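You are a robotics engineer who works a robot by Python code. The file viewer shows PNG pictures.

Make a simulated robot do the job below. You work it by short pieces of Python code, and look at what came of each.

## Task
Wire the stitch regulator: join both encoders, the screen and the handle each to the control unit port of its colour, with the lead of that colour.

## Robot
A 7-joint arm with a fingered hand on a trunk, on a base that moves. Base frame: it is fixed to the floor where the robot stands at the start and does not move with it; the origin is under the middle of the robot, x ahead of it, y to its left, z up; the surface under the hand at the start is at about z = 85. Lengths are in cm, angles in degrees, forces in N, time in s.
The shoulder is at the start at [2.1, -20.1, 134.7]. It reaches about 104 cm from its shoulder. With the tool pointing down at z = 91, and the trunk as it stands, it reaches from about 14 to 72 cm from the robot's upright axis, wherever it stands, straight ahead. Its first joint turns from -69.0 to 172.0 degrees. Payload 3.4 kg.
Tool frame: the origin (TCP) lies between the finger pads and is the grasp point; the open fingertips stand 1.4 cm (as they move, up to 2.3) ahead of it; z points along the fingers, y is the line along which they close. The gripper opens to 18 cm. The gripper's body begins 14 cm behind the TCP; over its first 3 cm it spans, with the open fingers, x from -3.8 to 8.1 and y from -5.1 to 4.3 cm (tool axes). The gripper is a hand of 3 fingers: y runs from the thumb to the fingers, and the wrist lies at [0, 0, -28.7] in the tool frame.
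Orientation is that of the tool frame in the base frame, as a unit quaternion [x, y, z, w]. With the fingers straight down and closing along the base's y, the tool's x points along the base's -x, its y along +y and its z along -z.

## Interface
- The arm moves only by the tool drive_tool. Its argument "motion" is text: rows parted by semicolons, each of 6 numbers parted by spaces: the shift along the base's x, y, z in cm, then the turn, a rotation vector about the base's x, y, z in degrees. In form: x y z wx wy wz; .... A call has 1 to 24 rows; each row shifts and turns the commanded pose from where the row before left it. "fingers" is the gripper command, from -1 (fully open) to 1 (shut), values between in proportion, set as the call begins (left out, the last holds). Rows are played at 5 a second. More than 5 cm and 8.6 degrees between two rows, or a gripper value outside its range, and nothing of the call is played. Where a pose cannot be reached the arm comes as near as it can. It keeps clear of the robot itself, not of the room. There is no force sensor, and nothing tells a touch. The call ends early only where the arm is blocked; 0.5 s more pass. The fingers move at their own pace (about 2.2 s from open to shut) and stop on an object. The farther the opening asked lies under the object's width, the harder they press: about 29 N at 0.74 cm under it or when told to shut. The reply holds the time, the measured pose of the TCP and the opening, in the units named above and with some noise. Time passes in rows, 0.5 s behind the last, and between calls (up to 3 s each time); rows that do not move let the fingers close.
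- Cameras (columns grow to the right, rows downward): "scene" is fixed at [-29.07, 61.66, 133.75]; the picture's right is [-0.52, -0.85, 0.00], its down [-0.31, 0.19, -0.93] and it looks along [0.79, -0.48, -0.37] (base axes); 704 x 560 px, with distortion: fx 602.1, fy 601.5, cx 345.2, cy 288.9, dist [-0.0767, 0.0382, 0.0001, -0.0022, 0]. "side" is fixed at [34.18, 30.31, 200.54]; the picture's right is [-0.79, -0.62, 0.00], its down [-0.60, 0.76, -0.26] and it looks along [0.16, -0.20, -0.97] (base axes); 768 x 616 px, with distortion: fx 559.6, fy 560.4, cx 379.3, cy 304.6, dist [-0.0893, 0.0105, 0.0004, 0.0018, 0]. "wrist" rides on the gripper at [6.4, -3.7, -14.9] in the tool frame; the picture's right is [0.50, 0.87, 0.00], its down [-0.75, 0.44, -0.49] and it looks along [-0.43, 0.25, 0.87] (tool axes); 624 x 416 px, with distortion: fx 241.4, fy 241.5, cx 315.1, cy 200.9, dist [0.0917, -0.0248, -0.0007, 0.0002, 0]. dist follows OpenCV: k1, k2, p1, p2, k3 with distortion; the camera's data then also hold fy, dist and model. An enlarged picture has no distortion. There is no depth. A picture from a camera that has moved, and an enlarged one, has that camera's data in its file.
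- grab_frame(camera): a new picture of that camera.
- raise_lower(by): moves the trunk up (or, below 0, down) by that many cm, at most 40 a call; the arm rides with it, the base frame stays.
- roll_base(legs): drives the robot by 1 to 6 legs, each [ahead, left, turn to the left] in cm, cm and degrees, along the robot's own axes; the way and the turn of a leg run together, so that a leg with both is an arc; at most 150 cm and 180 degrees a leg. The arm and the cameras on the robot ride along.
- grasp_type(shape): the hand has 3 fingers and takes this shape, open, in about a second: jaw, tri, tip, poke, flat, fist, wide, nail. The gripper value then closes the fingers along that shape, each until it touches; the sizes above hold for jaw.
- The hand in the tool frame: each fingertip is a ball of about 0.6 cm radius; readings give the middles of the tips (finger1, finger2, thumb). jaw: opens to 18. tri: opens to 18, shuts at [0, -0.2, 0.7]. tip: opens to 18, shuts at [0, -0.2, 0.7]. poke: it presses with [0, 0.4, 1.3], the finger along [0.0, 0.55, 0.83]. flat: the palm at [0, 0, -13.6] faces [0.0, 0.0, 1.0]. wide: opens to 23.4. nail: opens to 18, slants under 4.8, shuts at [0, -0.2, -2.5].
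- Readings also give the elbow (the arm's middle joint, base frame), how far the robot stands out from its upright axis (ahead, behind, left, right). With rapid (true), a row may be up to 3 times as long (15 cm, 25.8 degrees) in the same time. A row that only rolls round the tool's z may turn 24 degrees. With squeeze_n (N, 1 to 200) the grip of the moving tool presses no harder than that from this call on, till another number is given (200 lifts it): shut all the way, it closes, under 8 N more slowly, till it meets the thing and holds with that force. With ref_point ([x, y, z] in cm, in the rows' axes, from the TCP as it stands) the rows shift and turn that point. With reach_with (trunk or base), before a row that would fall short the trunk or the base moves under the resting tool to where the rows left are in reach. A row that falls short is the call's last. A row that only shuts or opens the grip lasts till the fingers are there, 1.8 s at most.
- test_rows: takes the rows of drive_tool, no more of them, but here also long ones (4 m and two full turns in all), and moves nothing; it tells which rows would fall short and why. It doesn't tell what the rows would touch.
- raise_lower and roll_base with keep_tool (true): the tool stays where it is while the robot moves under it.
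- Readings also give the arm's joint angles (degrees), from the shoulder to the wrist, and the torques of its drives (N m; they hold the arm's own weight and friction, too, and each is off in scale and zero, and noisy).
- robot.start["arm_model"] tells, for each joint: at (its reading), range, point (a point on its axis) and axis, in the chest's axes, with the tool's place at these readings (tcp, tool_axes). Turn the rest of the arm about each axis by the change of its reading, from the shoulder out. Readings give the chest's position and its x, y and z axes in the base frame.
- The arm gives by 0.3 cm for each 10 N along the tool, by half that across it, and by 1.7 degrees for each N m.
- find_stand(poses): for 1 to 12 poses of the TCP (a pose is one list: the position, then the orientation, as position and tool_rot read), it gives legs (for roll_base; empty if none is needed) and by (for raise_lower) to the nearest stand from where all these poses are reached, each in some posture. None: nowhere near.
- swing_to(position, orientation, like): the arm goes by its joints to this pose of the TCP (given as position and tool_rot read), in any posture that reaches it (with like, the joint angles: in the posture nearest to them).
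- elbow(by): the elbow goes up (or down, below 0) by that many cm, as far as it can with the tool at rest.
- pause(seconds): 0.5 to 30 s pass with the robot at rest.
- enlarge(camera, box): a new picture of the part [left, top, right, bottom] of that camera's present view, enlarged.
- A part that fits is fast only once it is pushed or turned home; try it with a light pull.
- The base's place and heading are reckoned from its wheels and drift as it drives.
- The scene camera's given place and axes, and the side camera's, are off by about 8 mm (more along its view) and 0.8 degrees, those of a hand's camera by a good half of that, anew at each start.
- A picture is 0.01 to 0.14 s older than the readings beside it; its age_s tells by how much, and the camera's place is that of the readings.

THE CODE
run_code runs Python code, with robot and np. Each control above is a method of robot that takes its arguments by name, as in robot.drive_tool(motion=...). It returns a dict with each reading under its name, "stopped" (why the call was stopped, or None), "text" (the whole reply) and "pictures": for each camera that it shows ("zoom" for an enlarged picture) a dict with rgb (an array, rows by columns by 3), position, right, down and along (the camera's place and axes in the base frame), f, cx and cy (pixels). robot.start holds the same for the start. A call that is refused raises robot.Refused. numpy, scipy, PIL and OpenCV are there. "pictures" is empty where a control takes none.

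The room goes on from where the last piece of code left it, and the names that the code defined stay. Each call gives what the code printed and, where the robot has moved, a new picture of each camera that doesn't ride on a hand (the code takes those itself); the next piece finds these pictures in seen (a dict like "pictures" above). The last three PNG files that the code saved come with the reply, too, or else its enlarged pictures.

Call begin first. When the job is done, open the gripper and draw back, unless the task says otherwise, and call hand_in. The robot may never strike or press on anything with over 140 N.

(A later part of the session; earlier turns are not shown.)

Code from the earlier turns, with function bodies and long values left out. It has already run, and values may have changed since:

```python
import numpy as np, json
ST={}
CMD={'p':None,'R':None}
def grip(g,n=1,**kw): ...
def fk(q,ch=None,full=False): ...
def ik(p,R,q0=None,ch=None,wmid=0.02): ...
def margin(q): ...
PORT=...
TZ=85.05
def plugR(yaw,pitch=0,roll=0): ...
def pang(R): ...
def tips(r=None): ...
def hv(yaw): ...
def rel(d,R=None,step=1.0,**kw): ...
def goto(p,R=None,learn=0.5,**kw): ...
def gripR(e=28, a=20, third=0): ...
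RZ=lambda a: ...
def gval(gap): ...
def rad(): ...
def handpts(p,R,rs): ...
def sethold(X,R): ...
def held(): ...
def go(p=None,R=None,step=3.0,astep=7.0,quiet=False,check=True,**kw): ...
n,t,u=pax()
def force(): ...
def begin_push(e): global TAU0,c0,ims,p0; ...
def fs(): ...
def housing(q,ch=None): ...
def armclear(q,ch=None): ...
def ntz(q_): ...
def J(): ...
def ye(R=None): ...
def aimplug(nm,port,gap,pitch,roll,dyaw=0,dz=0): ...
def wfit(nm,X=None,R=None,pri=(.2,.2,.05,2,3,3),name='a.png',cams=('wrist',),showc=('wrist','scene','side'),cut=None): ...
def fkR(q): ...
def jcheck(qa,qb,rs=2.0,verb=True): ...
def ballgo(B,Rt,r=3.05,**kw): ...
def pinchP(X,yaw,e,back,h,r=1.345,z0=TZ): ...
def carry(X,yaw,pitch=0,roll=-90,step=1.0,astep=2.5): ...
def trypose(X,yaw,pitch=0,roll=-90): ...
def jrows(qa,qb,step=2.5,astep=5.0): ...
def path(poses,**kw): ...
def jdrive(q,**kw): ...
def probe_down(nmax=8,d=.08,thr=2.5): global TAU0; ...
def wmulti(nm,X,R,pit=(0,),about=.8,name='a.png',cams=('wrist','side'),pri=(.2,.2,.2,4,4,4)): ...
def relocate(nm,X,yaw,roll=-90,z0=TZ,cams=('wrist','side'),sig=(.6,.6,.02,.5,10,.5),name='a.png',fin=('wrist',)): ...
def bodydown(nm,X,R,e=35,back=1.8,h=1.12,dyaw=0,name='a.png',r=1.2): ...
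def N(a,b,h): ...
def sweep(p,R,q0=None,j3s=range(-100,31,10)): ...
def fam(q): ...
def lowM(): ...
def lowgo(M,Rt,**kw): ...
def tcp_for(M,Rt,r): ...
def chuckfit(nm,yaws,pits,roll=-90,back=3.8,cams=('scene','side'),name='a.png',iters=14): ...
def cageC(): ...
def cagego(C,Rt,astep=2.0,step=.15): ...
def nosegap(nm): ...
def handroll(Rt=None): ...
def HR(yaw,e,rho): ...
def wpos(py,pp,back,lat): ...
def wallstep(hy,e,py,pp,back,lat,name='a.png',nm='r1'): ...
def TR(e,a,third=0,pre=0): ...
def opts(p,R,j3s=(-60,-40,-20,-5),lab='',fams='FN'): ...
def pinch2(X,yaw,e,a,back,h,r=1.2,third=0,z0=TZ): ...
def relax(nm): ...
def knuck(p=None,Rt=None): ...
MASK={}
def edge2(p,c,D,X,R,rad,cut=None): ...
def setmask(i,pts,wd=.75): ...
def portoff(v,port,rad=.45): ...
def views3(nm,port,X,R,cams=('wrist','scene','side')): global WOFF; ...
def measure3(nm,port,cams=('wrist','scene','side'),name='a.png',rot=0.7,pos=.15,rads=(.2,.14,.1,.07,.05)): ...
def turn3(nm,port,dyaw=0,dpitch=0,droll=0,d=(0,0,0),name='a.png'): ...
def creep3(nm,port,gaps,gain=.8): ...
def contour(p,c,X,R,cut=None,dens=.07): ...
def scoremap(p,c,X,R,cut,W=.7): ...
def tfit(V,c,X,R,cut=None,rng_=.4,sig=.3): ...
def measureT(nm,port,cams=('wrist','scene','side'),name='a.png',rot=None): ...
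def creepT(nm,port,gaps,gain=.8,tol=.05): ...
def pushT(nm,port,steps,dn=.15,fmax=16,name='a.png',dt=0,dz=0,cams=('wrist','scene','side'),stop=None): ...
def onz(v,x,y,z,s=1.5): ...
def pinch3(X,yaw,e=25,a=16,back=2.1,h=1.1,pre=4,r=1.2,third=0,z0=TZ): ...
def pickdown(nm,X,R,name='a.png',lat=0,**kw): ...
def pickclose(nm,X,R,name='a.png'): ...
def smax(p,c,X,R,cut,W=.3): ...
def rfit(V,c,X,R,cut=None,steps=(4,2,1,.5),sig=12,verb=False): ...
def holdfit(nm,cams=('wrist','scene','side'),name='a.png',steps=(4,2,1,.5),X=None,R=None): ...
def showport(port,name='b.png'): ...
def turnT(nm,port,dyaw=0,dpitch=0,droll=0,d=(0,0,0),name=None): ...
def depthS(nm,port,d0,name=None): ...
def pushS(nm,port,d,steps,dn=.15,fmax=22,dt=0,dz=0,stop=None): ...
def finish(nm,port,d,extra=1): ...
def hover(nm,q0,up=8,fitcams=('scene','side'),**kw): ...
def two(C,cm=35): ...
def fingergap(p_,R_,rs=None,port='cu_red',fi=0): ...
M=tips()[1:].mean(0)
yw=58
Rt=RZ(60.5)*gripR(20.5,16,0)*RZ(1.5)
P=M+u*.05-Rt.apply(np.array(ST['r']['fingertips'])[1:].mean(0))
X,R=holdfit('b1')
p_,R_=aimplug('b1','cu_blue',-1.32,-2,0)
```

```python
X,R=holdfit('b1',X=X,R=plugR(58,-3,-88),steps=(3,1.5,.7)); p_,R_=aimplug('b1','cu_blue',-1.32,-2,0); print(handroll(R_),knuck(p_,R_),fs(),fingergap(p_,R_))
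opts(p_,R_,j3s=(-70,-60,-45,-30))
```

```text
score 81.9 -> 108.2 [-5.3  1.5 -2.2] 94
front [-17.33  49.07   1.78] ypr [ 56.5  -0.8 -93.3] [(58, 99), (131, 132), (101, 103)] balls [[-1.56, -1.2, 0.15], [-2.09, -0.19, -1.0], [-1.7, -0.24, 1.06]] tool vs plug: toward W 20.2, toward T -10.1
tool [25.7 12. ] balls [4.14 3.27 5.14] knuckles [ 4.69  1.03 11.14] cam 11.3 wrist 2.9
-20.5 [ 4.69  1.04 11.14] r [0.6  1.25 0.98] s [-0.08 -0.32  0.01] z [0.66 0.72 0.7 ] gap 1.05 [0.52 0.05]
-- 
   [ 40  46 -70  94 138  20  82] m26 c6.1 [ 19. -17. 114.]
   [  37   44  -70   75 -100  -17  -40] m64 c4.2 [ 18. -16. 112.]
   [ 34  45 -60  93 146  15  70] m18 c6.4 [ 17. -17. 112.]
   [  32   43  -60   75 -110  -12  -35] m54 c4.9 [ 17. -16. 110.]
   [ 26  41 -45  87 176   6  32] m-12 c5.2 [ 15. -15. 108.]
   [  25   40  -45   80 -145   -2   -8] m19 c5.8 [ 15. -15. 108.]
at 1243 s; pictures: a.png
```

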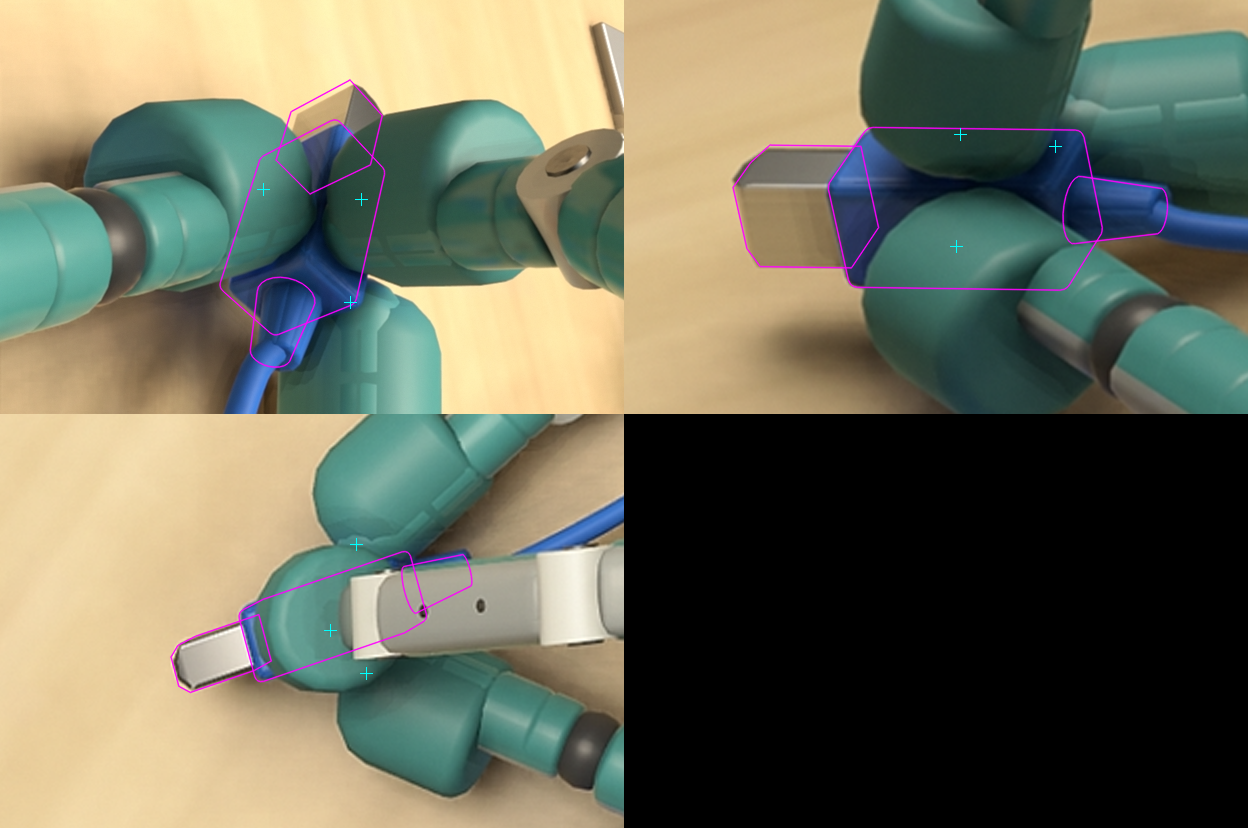

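```python
rel(u*8,step=1.5); print(J().round(),fs())
qa=np.array([14,8,-40,103,84,-28,56.]); qb=np.r_[qa[:4]+[0,0,-2,0],100,25,qa[6]-(100-qa[4])+10]
p1,R1=aimplug('b1','cu_blue',5,-2,0); qc,e=ik(p1+u*4,R1,[36,45,-63,95,140,20,75]); print(qc.round(),e)
jcheck(J(),qa); jcheck(qa,qb); jcheck(qb,qc)
for q in (J(),qa,qb,qc): 
    p,Rr=fkR(q); print(ntz(p),pang(Rr*ST['hR']).round())
```

```text
[ 17.  12. -67. 106. -18. -39. 102.] r [0.6  1.25 0.98] s [-0.08 -0.32  0.01] z [0.66 0.72 0.7 ] gap 1.04
tool [25.7 12. ] balls [4.14 3.27 5.14] knuckles [ 4.69  1.03 11.14] cam 11.3 wrist 2.9
[ 51.  56. -87. 110. 140.  33.  87.] 0.001568192488136115
to [ 50.  54. 103.] [69.4 -6. ] dev 3.1 sink 2.8 hand clear 4.6 arm clear 9.7 nmax 54.9
to [ 64.  39. 108.] [ 19.1 -18.2] dev 3.3 sink 0.0 hand clear 10.1 arm clear 9.4 nmax 67.2
to [63. 15. 94.] [25.7 12. ] dev 3.6 sink 0.0 hand clear 4.8 arm clear 9.2 nmax 67.2
[-19.1   47.81   1.39] [ 57.  -1. -94.]
[-17.64  49.85   8.84] [ 59.  26. -35.]
[-5.33 33.31 13.99] [-1. 32. -6.]
[-8.68  9.39 -0.31] [ 5. -2.  0.]
at 1244 s; pictures: scene, side
```

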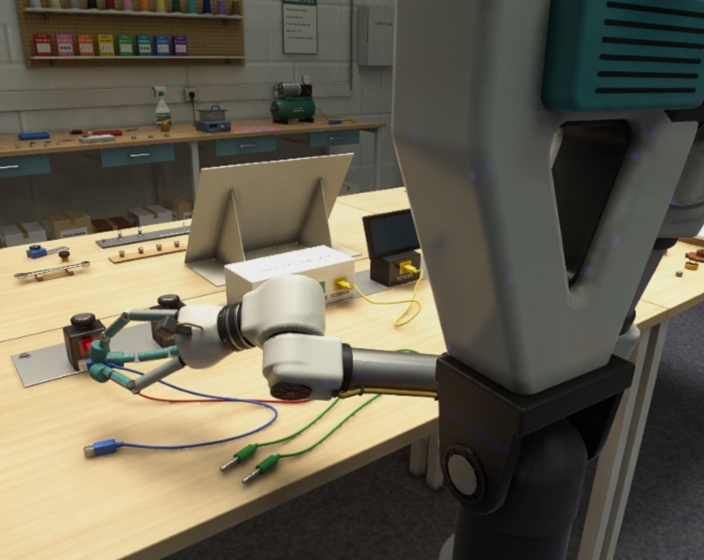

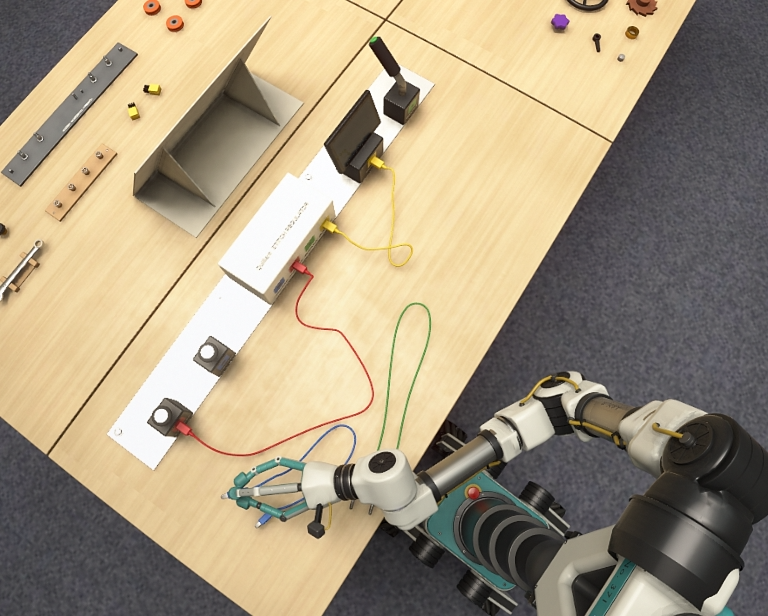

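```python
jdrive([14,8,-40,103,84,-28,56]); print(fs())
qa=J(); qb=np.r_[qa[:4]+[0,0,-2,0],100,25,qa[6]-(100-qa[4])+10]; d=jcheck(qa,qb)
if d[2]>3 and d[3]>4: jdrive(qb); print(fs())
```

```text
[ 32.  21. -73.  99.  43.   6. 112.] [ 50.6  54.2 103.2] [69.3 -6. ] err [ 0.23 -0.29 -0.01] c 10.3
r [0.49 1.25 0.98] s [ 0.01 -0.32  0.01] z [0.55 0.72 0.7 ] gap 1.03
to [54. 51. 99.] [48.9 -9.4] dev 1.0 sink 0.0 hand clear 5.6 arm clear 3.9 nmax 58.6
at 1248 s; pictures: scene, side
```

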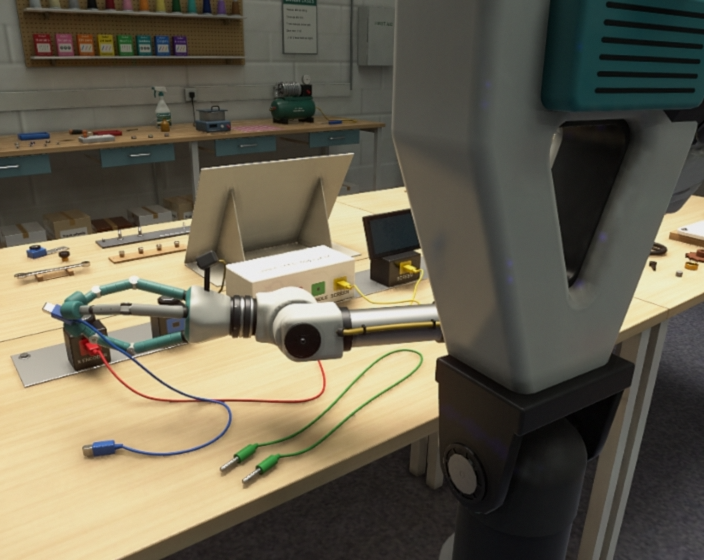

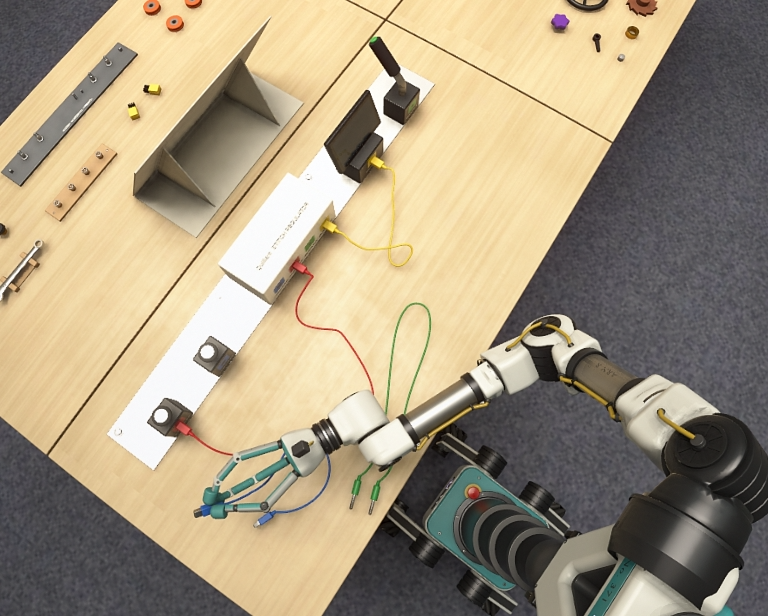

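```python
qa=J(); qm=np.array([32,24,-66,106,95,28,75.])
p1,R1=aimplug('b1','cu_blue',6,-2,0); qc,e=ik(p1+u*5,R1,[36,45,-63,95,140,20,75],wmid=0); print(qc.round(),e)
jcheck(qa,qm); jcheck(qm,qc)
for q in (qa,qm,(qm+qc)/2,qc): 
    p,Rr=fkR(q); print(ntz(p),pang(Rr*ST['hR']).round())
```

```text
tool [25.7 12. ] balls [4.16 3.27 5.14] knuckles [ 4.69  1.03 11.14] cam 11.3 wrist 2.9
[ 33.  56. -63. 112. 151.  25.  68.] 1.2289861342867946e-13
to [ 59.  45. 111.] [ 42.4 -21.1] dev 1.9 sink 0.0 hand clear 10.1 arm clear 9.3 nmax 63.0
to [62. 15. 95.] [25.7 12. ] dev 3.0 sink 0.0 hand clear 5.8 arm clear 9.1 nmax 65.2
[-17.57  50.27   8.82] [ 59.  26. -36.]
[-9.5  39.22 16.67] [ 23.  36. -10.]
[-7.37 24.33  6.43] [14. 16. -5.]
[-9.68  9.39  0.69] [ 5. -2.  0.]
at 1248 s; pictures: none, as the robot has not moved
```

```python
jdrive(qm); print(fs()); qc,e=ik(p1+u*5,R1,[36,50,-66,105,145,25,75],wmid=0); d=jcheck(J(),qc)
if d[2]>3 and d[3]>4: jdrive(qc); print(fs())
two(N(-9,12,3),40)
```

```text
[ 12.   7. -43. 102.  41.   7. 108.] [ 59.7  44.4 111. ] [ 42.7 -21. ] err [ 0.34 -0.2  -0.07] c 10.1
r [0.52 1.25 0.98] s [ 0.01 -0.32  0.01] z [0.46 0.72 0.7 ] gap 1.06
to [62. 15. 95.] [25.7 12. ] dev 2.0 sink 0.0 hand clear 5.8 arm clear 7.7 nmax 64.7
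[ -4.  11. -10. 112.  34. -30. 136.] [62.2 14.8 94.9] [25.4 11.9] err [ 0.39 -0.07 -0.15] c 10.4
r [0.52 1.25 0.98] s [ 0.01 -0.32  0.01] z [0.46 0.72 0.7 ] gap 1.07
at 1254 s; pictures: scene, side, a.png
```

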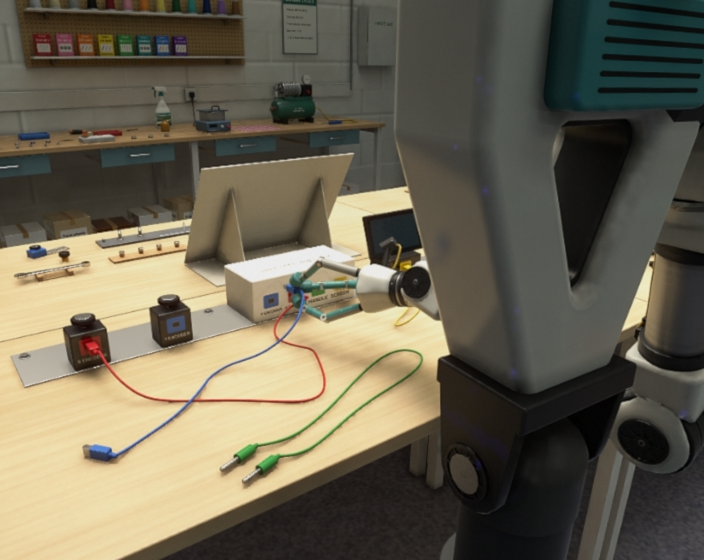

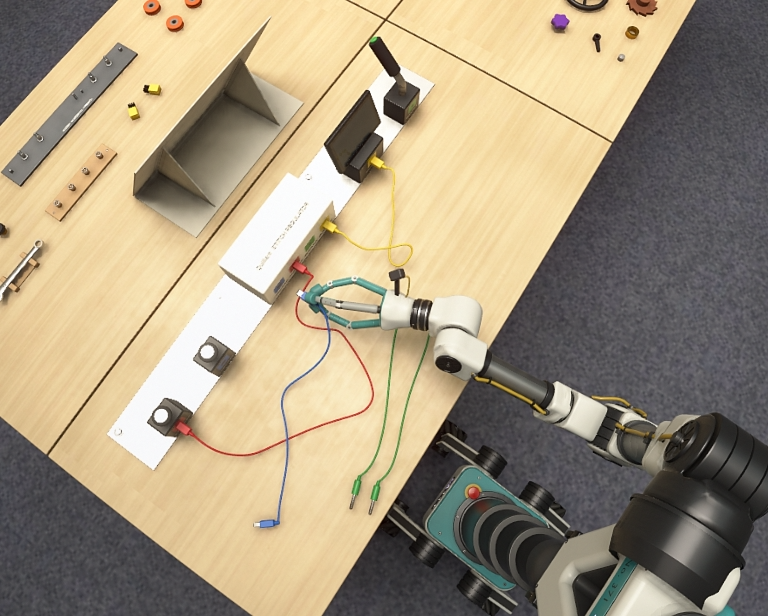

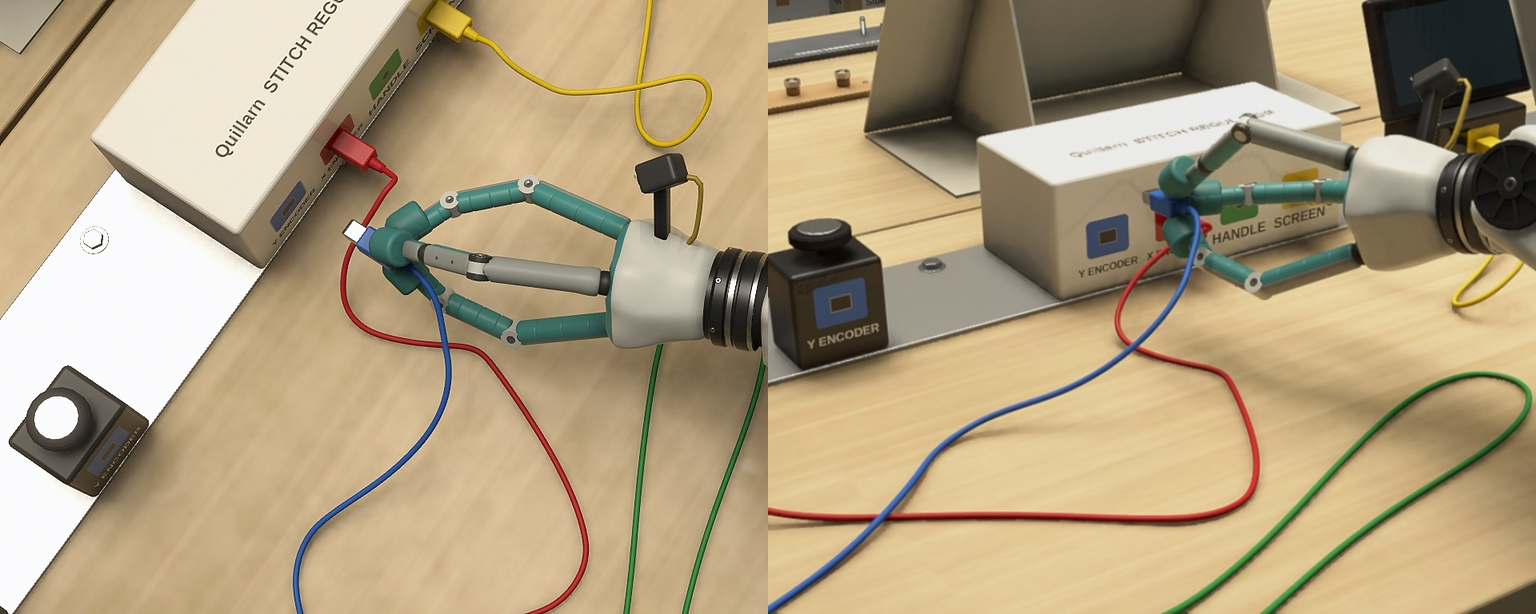

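```python
print(ST['r']['elbow'],J())
def forearm(q):
    pts=fk(q,None,full=True)[2]; a,b=np.array(pts[3]),np.array(pts[4]); w,_=housing(q); P=a+(w-a)*np.linspace(0,1,30)[:,None]
    dn=np.maximum(0,28.6-P@n); dz=P[:,2]-TZ; return round(float(np.where(dz>0,np.hypot(dn,dz),dn).min()),1)
def manifold(p,R,q,step=4,cnt=30,sg=1):
    q=np.array(q,float); out=[]; prev=None
    for i in range(cnt):
        f=lambda qq:np.r_[fkR(qq)[0]-p,(fkR(qq)[1]*R.inv()).as_rotvec(degrees=True)*.3]
        for _ in range(4):
            f0=f(q); Jm=np.array([(f(q+np.eye(7)[j]*.1)-f0)/.1 for j in range(7)]).T; q=q-np.linalg.pinv(Jm)@f0
        v=np.linalg.svd(Jm)[2][-1]
        if prev is None: v*=sg*np.sign(v[4])
        elif v@prev<0: v=-v
        prev=v; out.append(q.copy()); q=q+v*step
    return out
pS,RS=aimplug('b1','cu_blue',-1.3,-2,0)
for lab,(pp,RR) in (('now',(ST['p'],ST['R'])),('seat',(pS,RS))):
    print(lab)
    for q in manifold(pp,RR,J(),step=5,cnt=48)[::3]: print('  ',q.round().astype(int),'m%.0f c%.1f fore %.1f'%(margin(q),armclear(q),forearm(q)),np.round(fk(q,None,full=True)[2][3]))
```

```text
[0.27, 0.72, 96.69] [ -3.9  11.   -9.6 112.4  33.7 -30.3 136.2]
tool [25.7 12. ] balls [4.16 3.27 5.14] knuckles [ 4.69  1.03 11.14] cam 11.3 wrist 2.9
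now
   [ -4  12  -9 112  35 -30 136] m32 c10.2 fore 14.8 [ 0.  1. 97.]
   [ -4   5  -4 113  39 -36 126] m28 c10.0 fore 14.6 [ 0.  5. 96.]
   [ -3  -2   3 113  42 -42 117] m21 c9.9 fore 14.5 [ 1.  9. 96.]
   [ -1 -10   9 113  43 -49 109] m13 c10.0 fore 14.6 [ 2. 14. 97.]
   [  2 -17  16 113  43 -56 102] m6 c10.2 fore 14.9 [ 4. 19. 98.]
   [  6 -24  24 113  42 -63  95] m-1 c10.4 fore 15.4 [  6.  23. 100.]
   [ 11 -31  33 113  40 -69  88] m-8 c10.6 fore 15.7 [  9.  26. 102.]
   [ 17 -36  42 112  37 -75  82] m-13 c10.9 fore 15.7 [ 12.  29. 104.]
   [ 24 -40  51 112  34 -79  76] m-17 c11.1 fore 15.7 [ 14.  31. 107.]
   [ 32 -43  61 111  31 -83  70] m-20 c11.2 fore 15.7 [ 17.  32. 110.]
   [ 40 -44  72 111  27 -87  65] m-21 c11.1 fore 15.7 [ 20.  33. 112.]
   [ 48 -44  82 110  24 -90  59] m-21 c11.0 fore 15.7 [ 22.  33. 115.]
   [ 56 -44  92 109  20 -92  54] m-21 c10.7 fore 15.7 [ 25.  33. 118.]
   [ 64 -42 102 108  15 -94  48] m-19 c10.5 fore 15.7 [ 27.  32. 121.]
   [ 71 -39 112 107  10 -96  41] m-16 c10.3 fore 15.7 [ 29.  30. 123.]
   [ 78 -35 121 106   5 -97  34] m-12 c10.1 fore 15.7 [ 32.  28. 126.]
seat
   [  7  13 -14  95  43 -22 131] m36 c5.2 fore 10.9 [ 7.  0. 98.]
   [  6   8  -8  95  47 -28 121] m31 c5.1 fore 10.9 [ 7.  4. 97.]
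   [  6   1   0  95  49 -34 112] m24 c5.2 fore 10.9 [ 7.  7. 97.]
   [  8  -6   7  95  49 -41 104] m17 c5.3 fore 10.9 [ 8. 12. 97.]
   [ 10 -13  16  95  48 -48  97] m10 c5.5 fore 10.9 [ 9. 16. 98.]
   [ 13 -19  24  95  45 -54  90] m4 c5.8 fore 10.9 [ 11.  20. 100.]
   [ 18 -25  34  94  42 -60  83] m-2 c6.0 fore 10.9 [ 13.  23. 102.]
   [ 24 -30  43  94  39 -65  77] m-7 c6.3 fore 10.9 [ 16.  25. 104.]
   [ 30 -33  53  93  35 -70  71] m-10 c6.4 fore 10.9 [ 18.  27. 106.]
   [ 37 -36  64  93  31 -74  65] m-13 c6.3 fore 10.9 [ 21.  28. 109.]
   [ 44 -37  74  92  27 -77  60] m-14 c6.2 fore 10.9 [ 23.  29. 112.]
   [ 51 -37  85  91  23 -80  54] m-14 c5.9 fore 10.9 [ 25.  29. 114.]
   [ 58 -36  95  90  18 -82  48] m-13 c5.7 fore 10.9 [ 28.  28. 117.]
   [ 65 -34 106  89  13 -84  42] m-11 c5.5 fore 10.9 [ 30.  27. 120.]
   [ 71 -31 116  88   7 -85  35] m-8 c5.3 fore 10.9 [ 32.  26. 122.]
   [ 77 -27 125  87   1 -85  29] m-4 c5.2 fore 10.9 [ 34.  23. 125.]
at 1254 s; pictures: none, as the robot has not moved
```

```python
p_,R_=aimplug('b1','cu_blue',2.0,-2,0); goto(p_+u*1.2,R_,step=1.0); print(J().round(),'c %.1f'%armclear(J()))
X,R=holdfit('b1',steps=(3,1.5,.7)); p_,R_=aimplug('b1','cu_blue',-1.32,-2,0); print(handroll(R_),knuck(p_,R_),fs(),fingergap(p_,R_))
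```

```text
tool [25.7 12. ] balls [4.16 3.27 5.14] knuckles [ 4.69  1.03 11.14] cam 11.3 wrist 2.9
[  1.  12. -12. 102.  38. -25. 132.] c 6.6
score 53.6 -> 86.5 [-1.5  3.8  1.5] 91
front [-2.96 10.22  5.74] ypr [ 6.2 -5.7 -1.6] [(89, 91), (70, 82), (103, 114)] balls [[-1.94, -1.22, 0.04], [-2.2, -0.3, -1.11], [-1.95, -0.41, 0.97]] tool vs plug: toward W 18.9, toward T -6.0
tool [24.1  7.9] balls [4.08 3.16 5.06] knuckles [ 4.07  0.35 10.59] cam 10.1 wrist 0.8
-20.4 [ 4.07  0.36 10.59] r [0.42 1.25 0.98] s [-0.03 -0.32  0.01] z [0.55 0.72 0.7 ] gap 0.96 [0.82 0.19]
at 1256 s; pictures: scene, side, a.png
```

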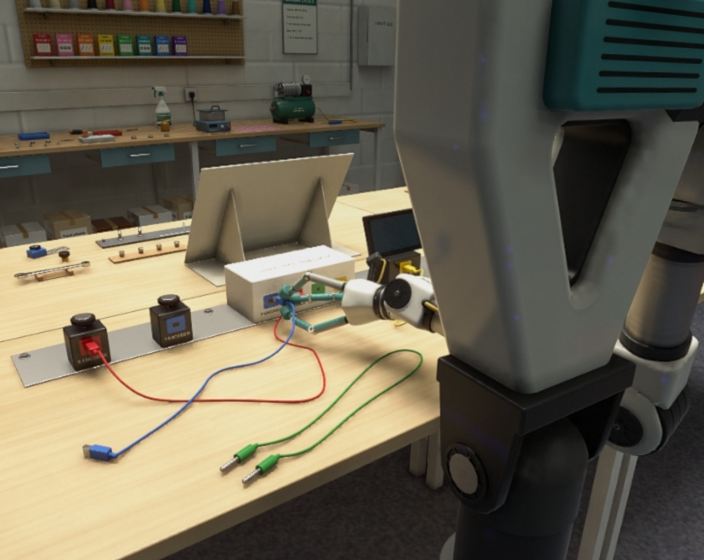

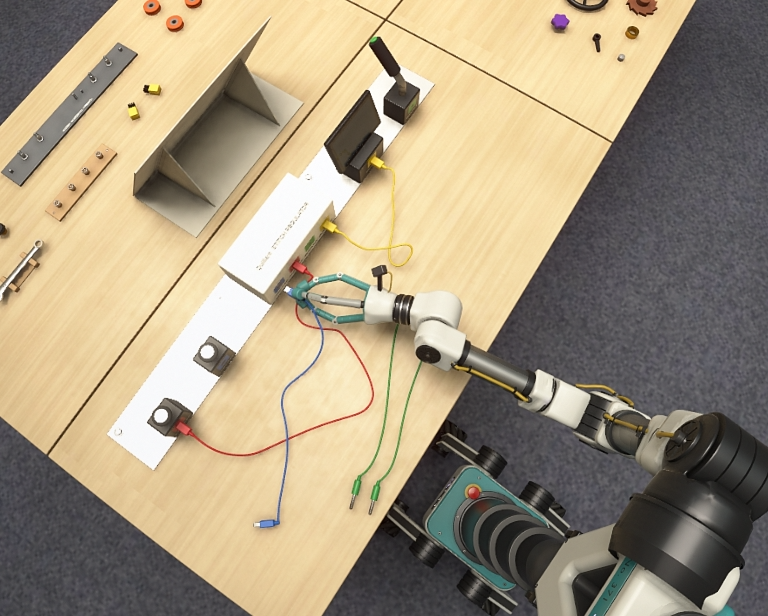

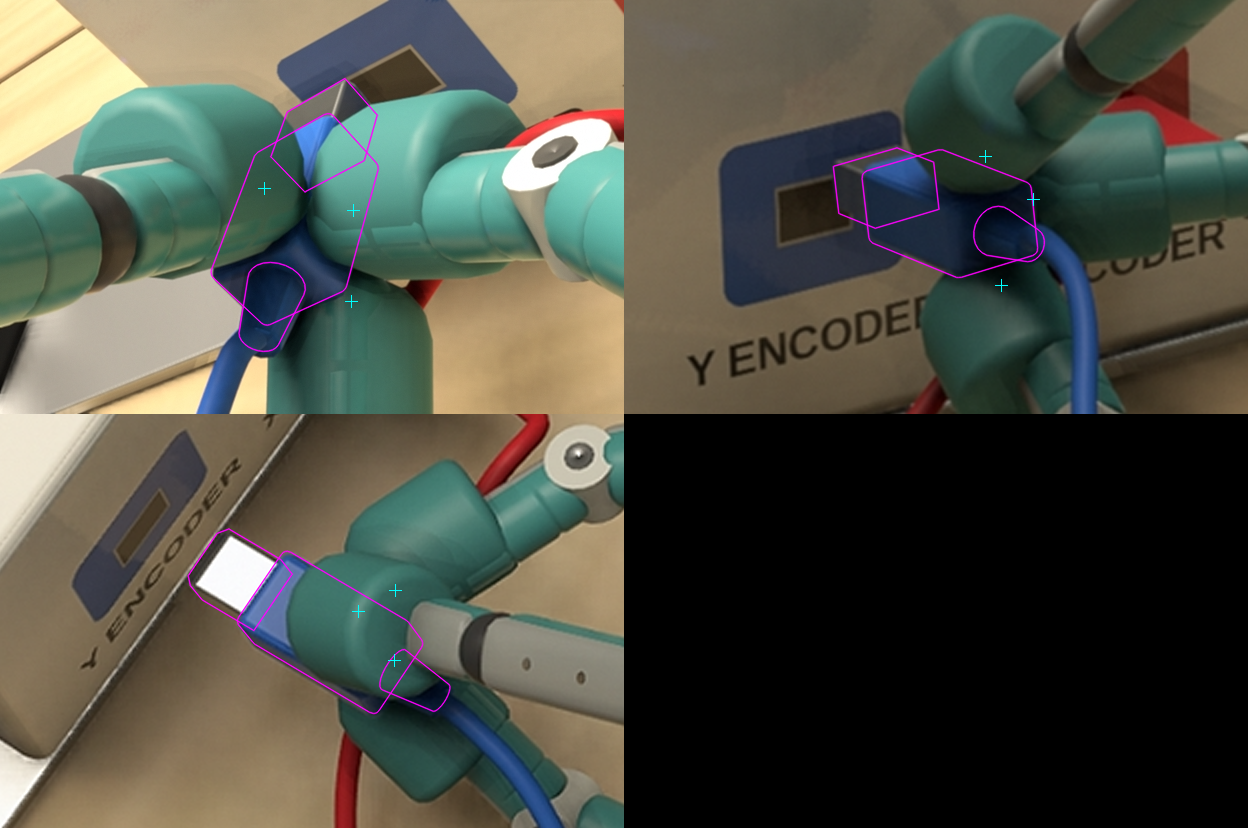

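```python
p_,R_=aimplug('b1','cu_blue',1.0,-2.5,0,dyaw=-.5); goto(p_,R_,step=.3,astep=1.5); print(J().round(),'c %.1f'%armclear(J()),knuck())
WOFF=np.zeros(3); MASK.clear(); X,R=holdfit('b1',steps=(2,1,.5),name=None); e=measureT('b1','cu_blue')
```

```text
tool [23.6  8.4] balls [4.11 3.2  5.09] knuckles [ 4.14  0.45 10.68] cam 10.3 wrist 1.1
[  2.  12. -14.  98.  42. -17. 128.] c 3.5 [ 4.03  0.29 10.51]
score 74.5 -> 81.7 [ 3.5 -0.5  2. ] 83
front [-2.36 10.23  4.68] ypr [ 6.4 -2.1  3.1] [(64, 87), (73, 79), (123, 124)] balls [[-1.91, -0.89, -0.19], [-2.21, -0.21, -1.34], [-1.95, -0.2, 0.74]] tool vs plug: toward W 16.5, toward T -7.6
tip n,t,z [-1.05  0.01  0.03] | ypr [ 6.4 -2.1  3.1] | r [0.28 1.29 0.98] | pinch [-2.02 -0.43 -0.24] [(86, 87), (78, 79), (122, 122)] W [-0.22  0.03]
at 1257 s; pictures: scene, side, a.png
```

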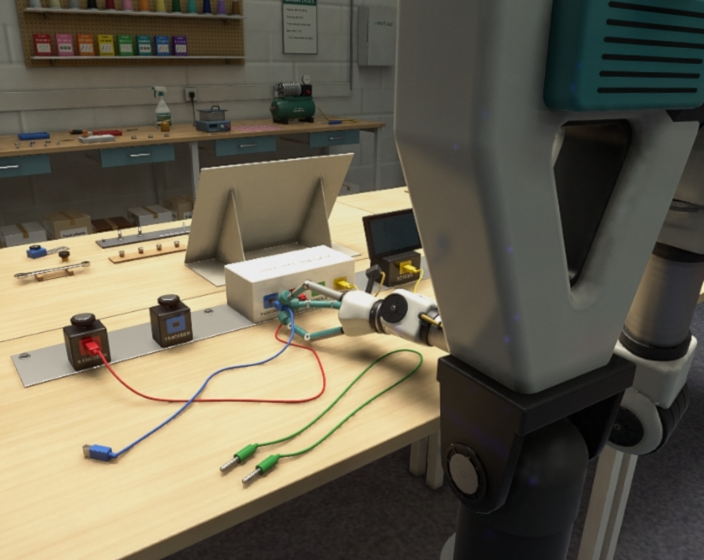

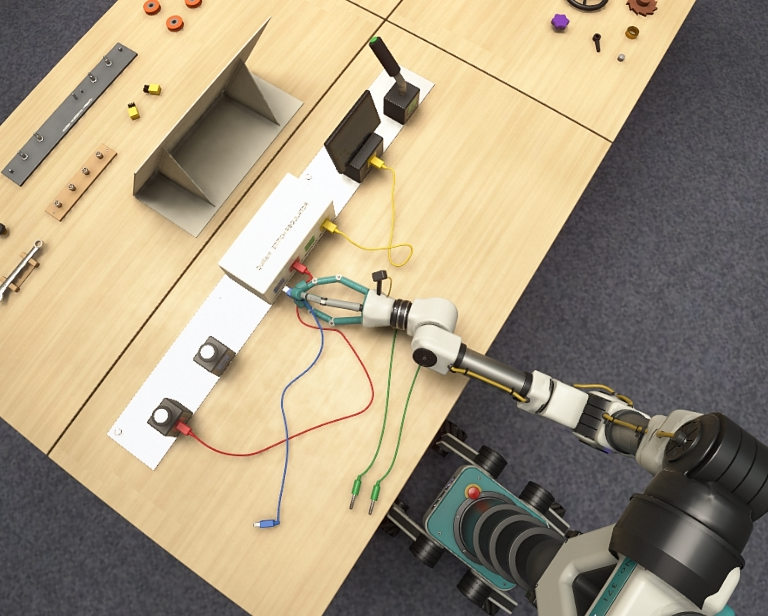

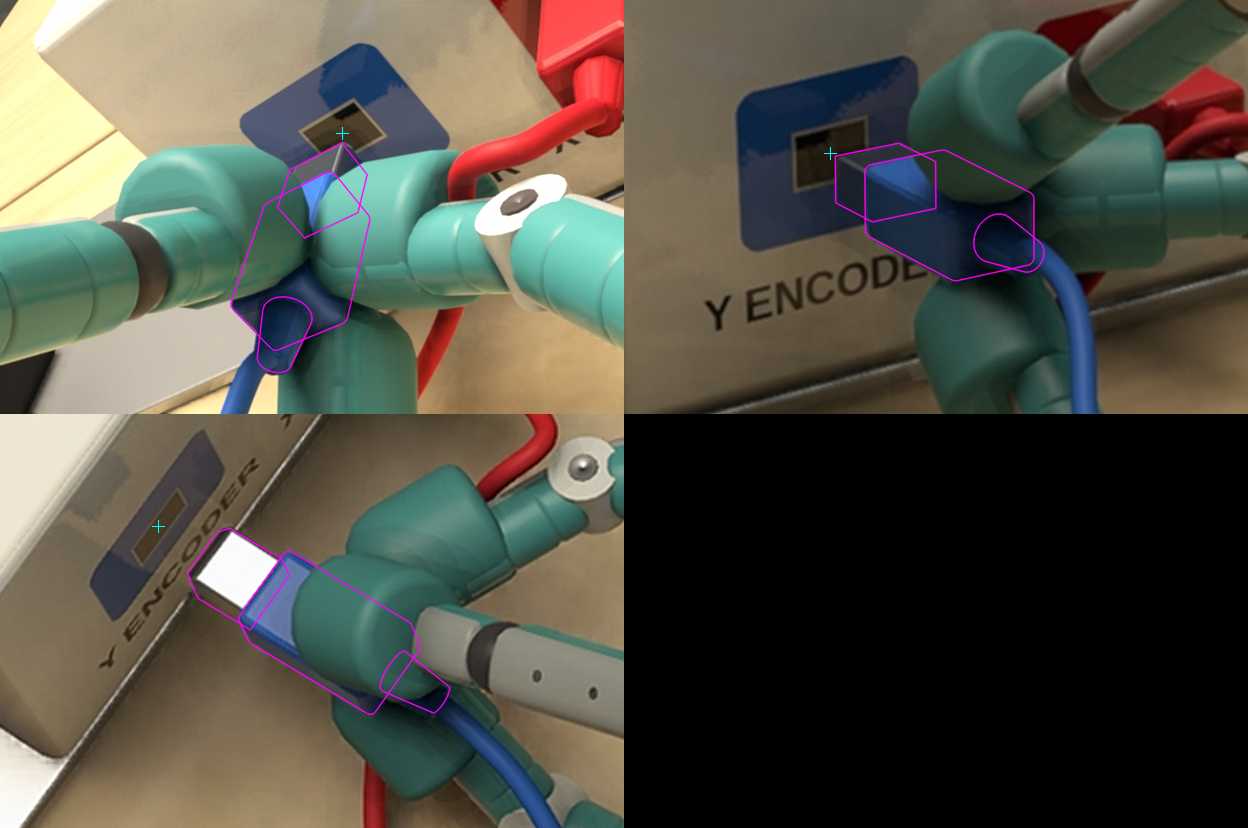

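```python
e=turnT('b1','cu_blue',dyaw=-1.5,droll=-2.5,dpitch=0.3,d=n*.3)
X,R=holdfit('b1',steps=(1.5,.7),name=None); e=measureT('b1','cu_blue',name=None)
e=creepT('b1','cu_blue',[.4,.2]); print(fs(),knuck())
```

```text
tip n,t,z [-0.66  0.03  0.08] | ypr [ 5.1 -1.5  0.7] | r [0.5  1.29 0.98] | pinch [-1.99 -0.43 -0.13] [(86, 88), (76, 81), (108, 108)] W [-0.13 -0.  ]
    knuck [ 4.43  0.28 10.56] c 3.8 [  2.   8. -12.  98.  38. -18. 128.]
score 77.3 -> 84.6 [-1.6  0.7 -1.5] 77
front [-1.85 10.18  4.6 ] ypr [ 3.6 -2.2 -1. ] [(91, 92), (76, 82), (95, 110)] balls [[-1.96, -0.99, -0.01], [-2.3, -0.06, -1.16], [-2.06, -0.11, 0.92]] tool vs plug: toward W 18.2, toward T -6.4
tip n,t,z [-0.64  0.    0.02] | ypr [ 3.6 -2.2 -1. ] | r [0.5  1.29 0.98] | pinch [-2.   -0.48 -0.13] [(87, 91), (78, 82), (111, 111)] W [-0.14 -0.  ]
tip n,t,z [-0.4  -0.09  0.02] | ypr [ 3.4 -2.2 -1. ] | r [0.36 1.29 0.98] | pinch [-1.95 -0.51 -0.13] [(88, 89), (78, 80), (105, 107)] W [-0.04 -0.13]
tip n,t,z [-0.28  0.04 -0.08] | ypr [ 3.5 -2.3 -1. ] | r [0.35 1.29 0.98] | pinch [-1.99 -0.44 -0.18] [(87, 89), (80, 80), (106, 107)] W [-0.13  0.01]
r [0.35 1.25 0.98] s [ 0.01 -0.32  0.01] z [0.56 0.72 0.7 ] gap 1.02 [ 4.29  0.15 10.42]
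at 1260 s; pictures: scene, side, a.png
```

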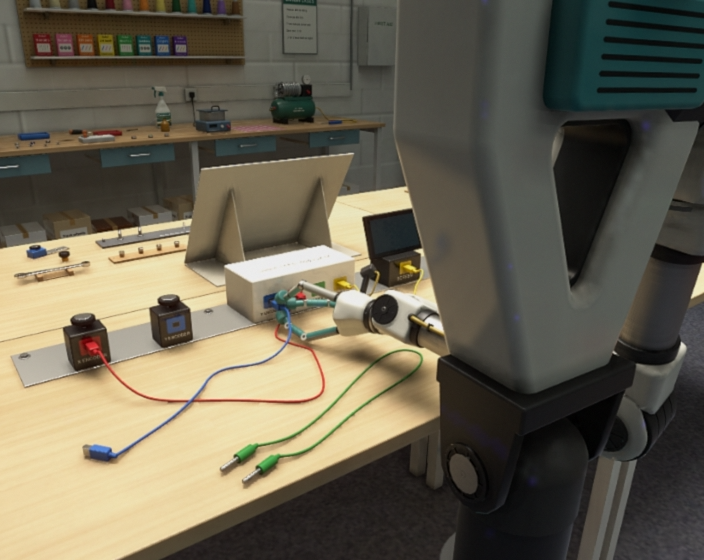

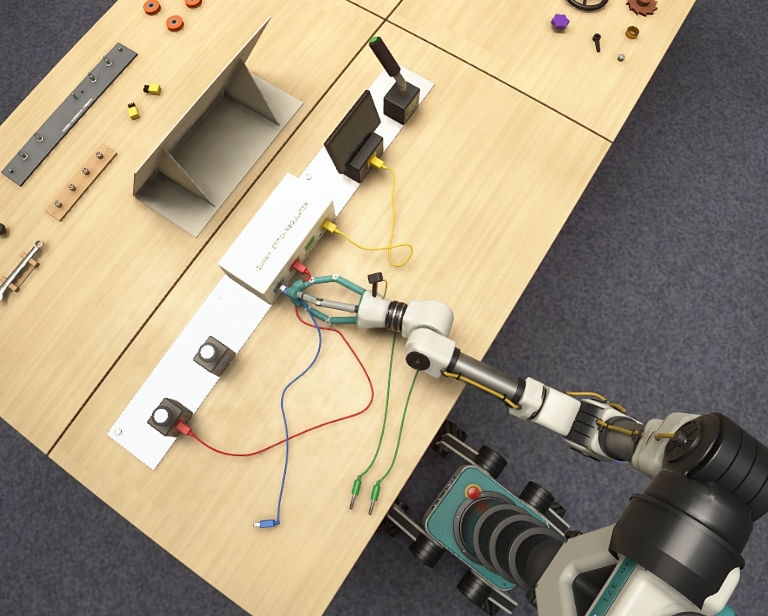

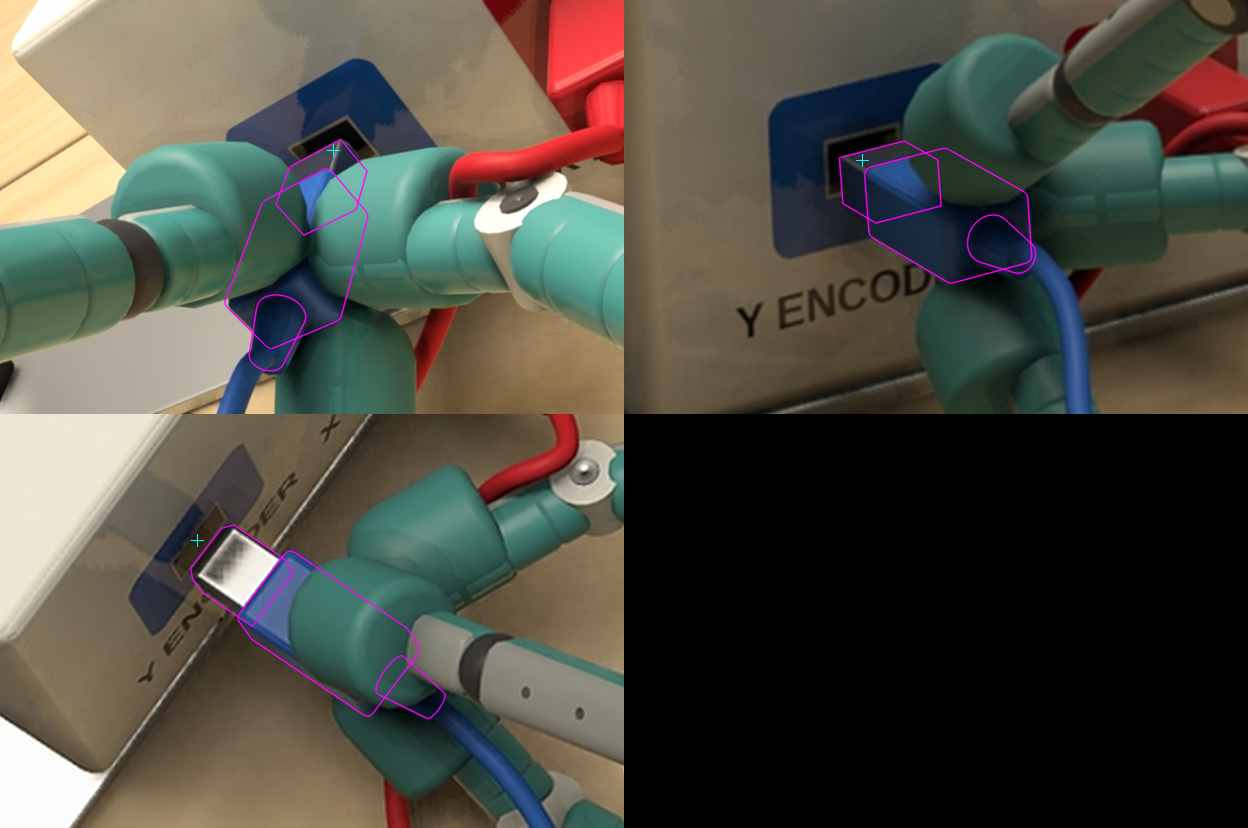

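```python
e=creepT('b1','cu_blue',[.12],gain=.9)
begin_push(e); rel(-(t*e[1]+u*e[2])*.8,step=.1)
e=pushT('b1','cu_blue',5,dn=.15,fmax=11,stop=.7); print(fs(),knuck())
```

```text
tip n,t,z [-0.24  0.08 -0.02] | ypr [ 3.6 -2.3 -1.1] | r [0.35 1.29 0.98] | pinch [-2.03 -0.57 -0.18] [(88, 89), (80, 80), (106, 106)] W [-0.06  0.12]
tip n,t,z [ 0.13 -0.01 -0.05] | ypr [ 3.4 -2.4 -1.1] | r [0.37 1.29 0.98] | pinch [-2.16 -0.6  -0.05] [(87, 88), (69, 72), (98, 99)] W [-0.24  0.17]
      cmd [-0.09  0.02 -0.  ] moved [-0.   -0.02  0.11] F [ 3.3  0.1 -1.8]
tip n,t,z [ 0.18 -0.05  0.03] | ypr [ 3.5 -2.3 -0.9] | r [0.35 1.17 0.98] | pinch [-1.97 -0.67 -0.  ] [(69, 70), (62, 62), (89, 89)] W [-0.2 -0.1]
      cmd [ 0.06  0.02 -0.  ] moved [ 0.23 -0.14  0.13] F [ 1.4 -0.2  0.1]
tip n,t,z [ 0.19 -0.08  0.05] | ypr [ 3.5 -2.3 -1. ] | r [0.35 1.17 0.98] | pinch [-1.97 -0.64 -0.  ] [(68, 69), (61, 62), (91, 92)] W [-0.19 -0.11]
      cmd [ 0.21  0.02 -0.  ] moved [ 0.24 -0.14  0.15] F [ 2.6 -0.1 -0.5]
tip n,t,z [ 0.29 -0.03  0.03] | ypr [ 3.5 -2.3 -1. ] | r [0.3  1.24 0.98] | pinch [-2.1  -0.49 -0.07] [(71, 71), (61, 62), (90, 92)] W [-0.06 -0.07]
      cmd [ 0.36  0.02 -0.  ] moved [0.27 0.05 0.11] F [ 4.6  0.  -0.9]
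tip n,t,z [0.32 0.01 0.01] | ypr [ 3.5 -2.3 -1. ] | r [0.3  1.24 0.94] | pinch [-2.12 -0.51 -0.07] [(68, 69), (61, 62), (90, 90)] W [-0.06 -0.07]
      cmd [ 0.51  0.02 -0.  ] moved [0.32 0.09 0.09] F [ 4.   0.3 -0.1]
r [0.29 1.2  0.94] s [-0.05 -0.3   0.  ] z [0.53 0.64 0.54] gap 0.94 [ 4.46  0.33 10.57]
at 1264 s; pictures: scene, side, a.png
```

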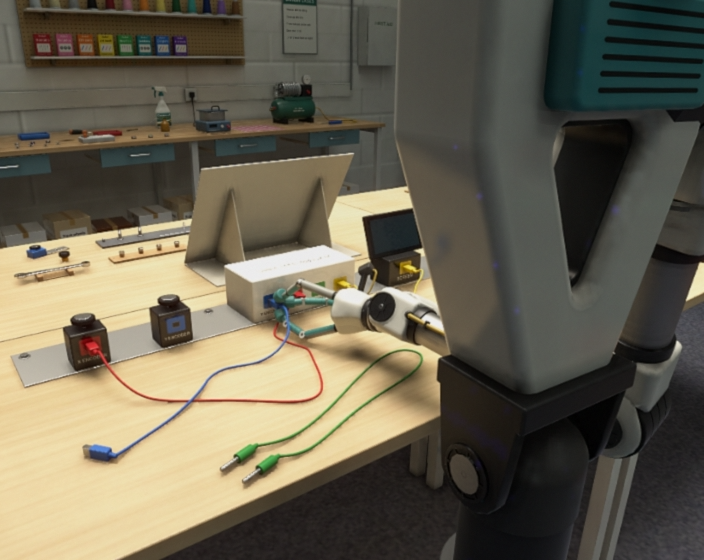

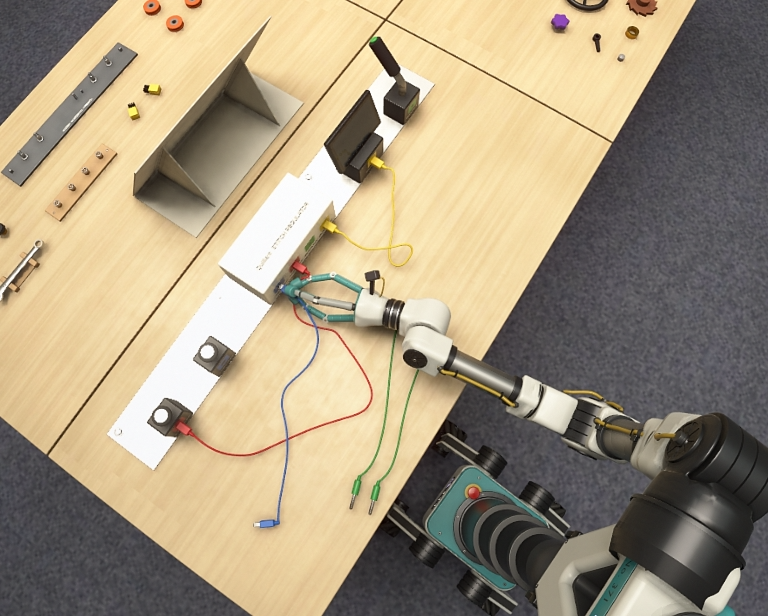

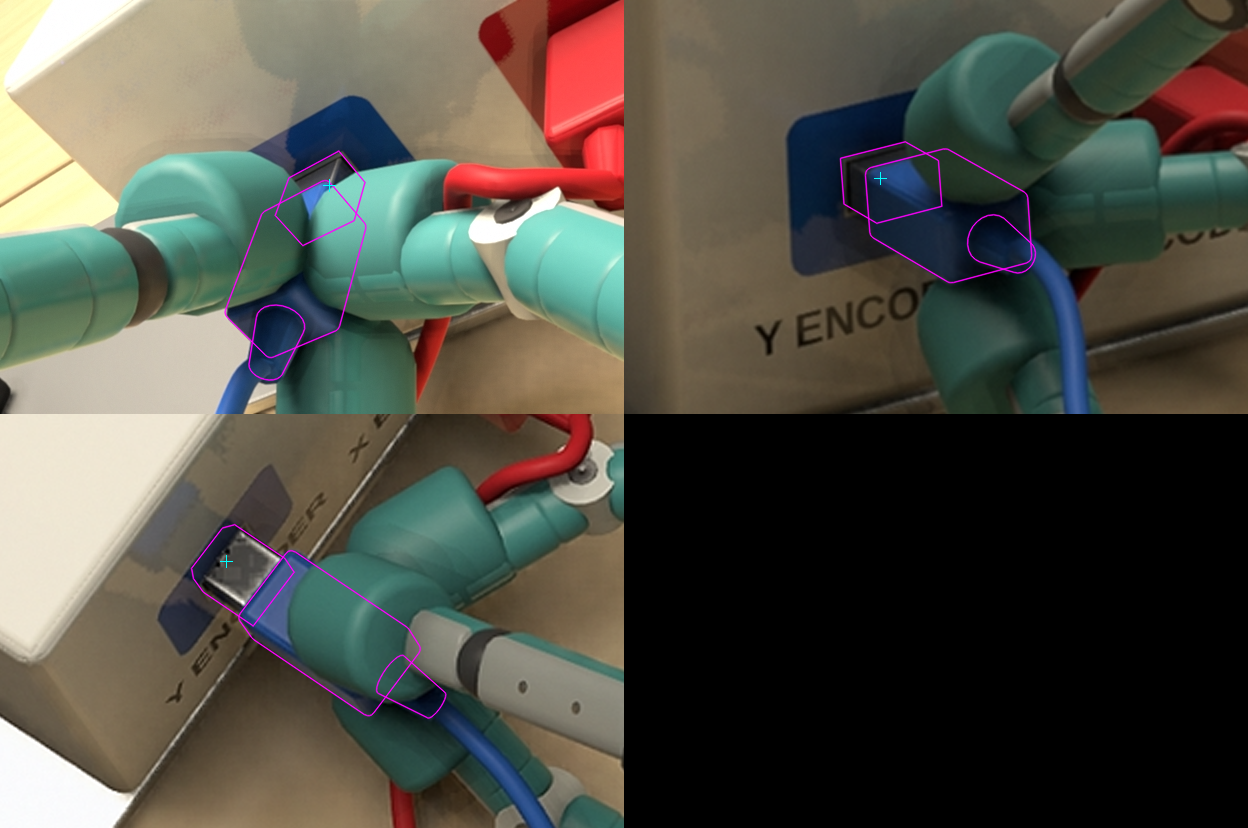

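```python
e=pushT('b1','cu_blue',5,dn=.16,fmax=13,stop=.72); print(fs(),knuck())
```

```text
tip n,t,z [0.44 0.   0.01] | ypr [ 3.5 -2.3 -1. ] | r [0.24 1.24 0.94] | pinch [-2.01 -0.57 -0.12] [(67, 67), (59, 60), (85, 85)] W [-0.22 -0.04]
      cmd [ 0.67  0.02 -0.  ] moved [0.56 0.01 0.04] F [ 6.6  0.7 -1.2]
tip n,t,z [0.64 0.02 0.01] | ypr [ 3.5 -2.2 -1.1] | r [0.24 1.24 0.9 ] | pinch [-2.1  -0.63 -0.11] [(65, 66), (59, 61), (88, 88)] W [-0.13 -0.11]
      cmd [ 0.83  0.02 -0.  ] moved [ 0.64 -0.03  0.05] F [ 3.1 -0.2  0.7]
tip n,t,z [0.61 0.01 0.03] | ypr [ 3.5 -2.2 -1.1] | r [0.24 1.24 0.9 ] | pinch [-2.04 -0.62 -0.13] [(64, 65), (59, 60), (84, 84)] W [-0.14 -0.11]
      cmd [ 0.99  0.02 -0.  ] moved [ 0.66 -0.03  0.05] F [ 8.4  0.1 -1. ]
tip n,t,z [ 0.67 -0.   -0.  ] | ypr [ 3.5 -2.3 -1. ] | r [0.24 1.24 0.9 ] | pinch [-2.02 -0.66 -0.06] [(62, 63), (59, 59), (82, 83)] W [-0.18 -0.08]
      cmd [ 1.15  0.02 -0.  ] moved [ 0.8  -0.07  0.1 ] F [10.1  1.  -0.7]
tip n,t,z [0.69 0.01 0.01] | ypr [ 3.5 -2.3 -1. ] | r [0.17 1.24 0.9 ] | pinch [-1.87 -0.68 -0.15] [(63, 63), (58, 59), (80, 81)] W [-0.14 -0.  ]
      cmd [ 1.31  0.02 -0.  ] moved [ 0.97 -0.11  0.04] F [13.   0.5 -1.7]
r [0.16 1.2  0.9 ] s [ 0.04 -0.3   0.04] z [0.37 0.64 0.65] gap 1.00 [ 4.41  0.28 10.5 ]
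at 1269 s; pictures: scene, side, a.png
```

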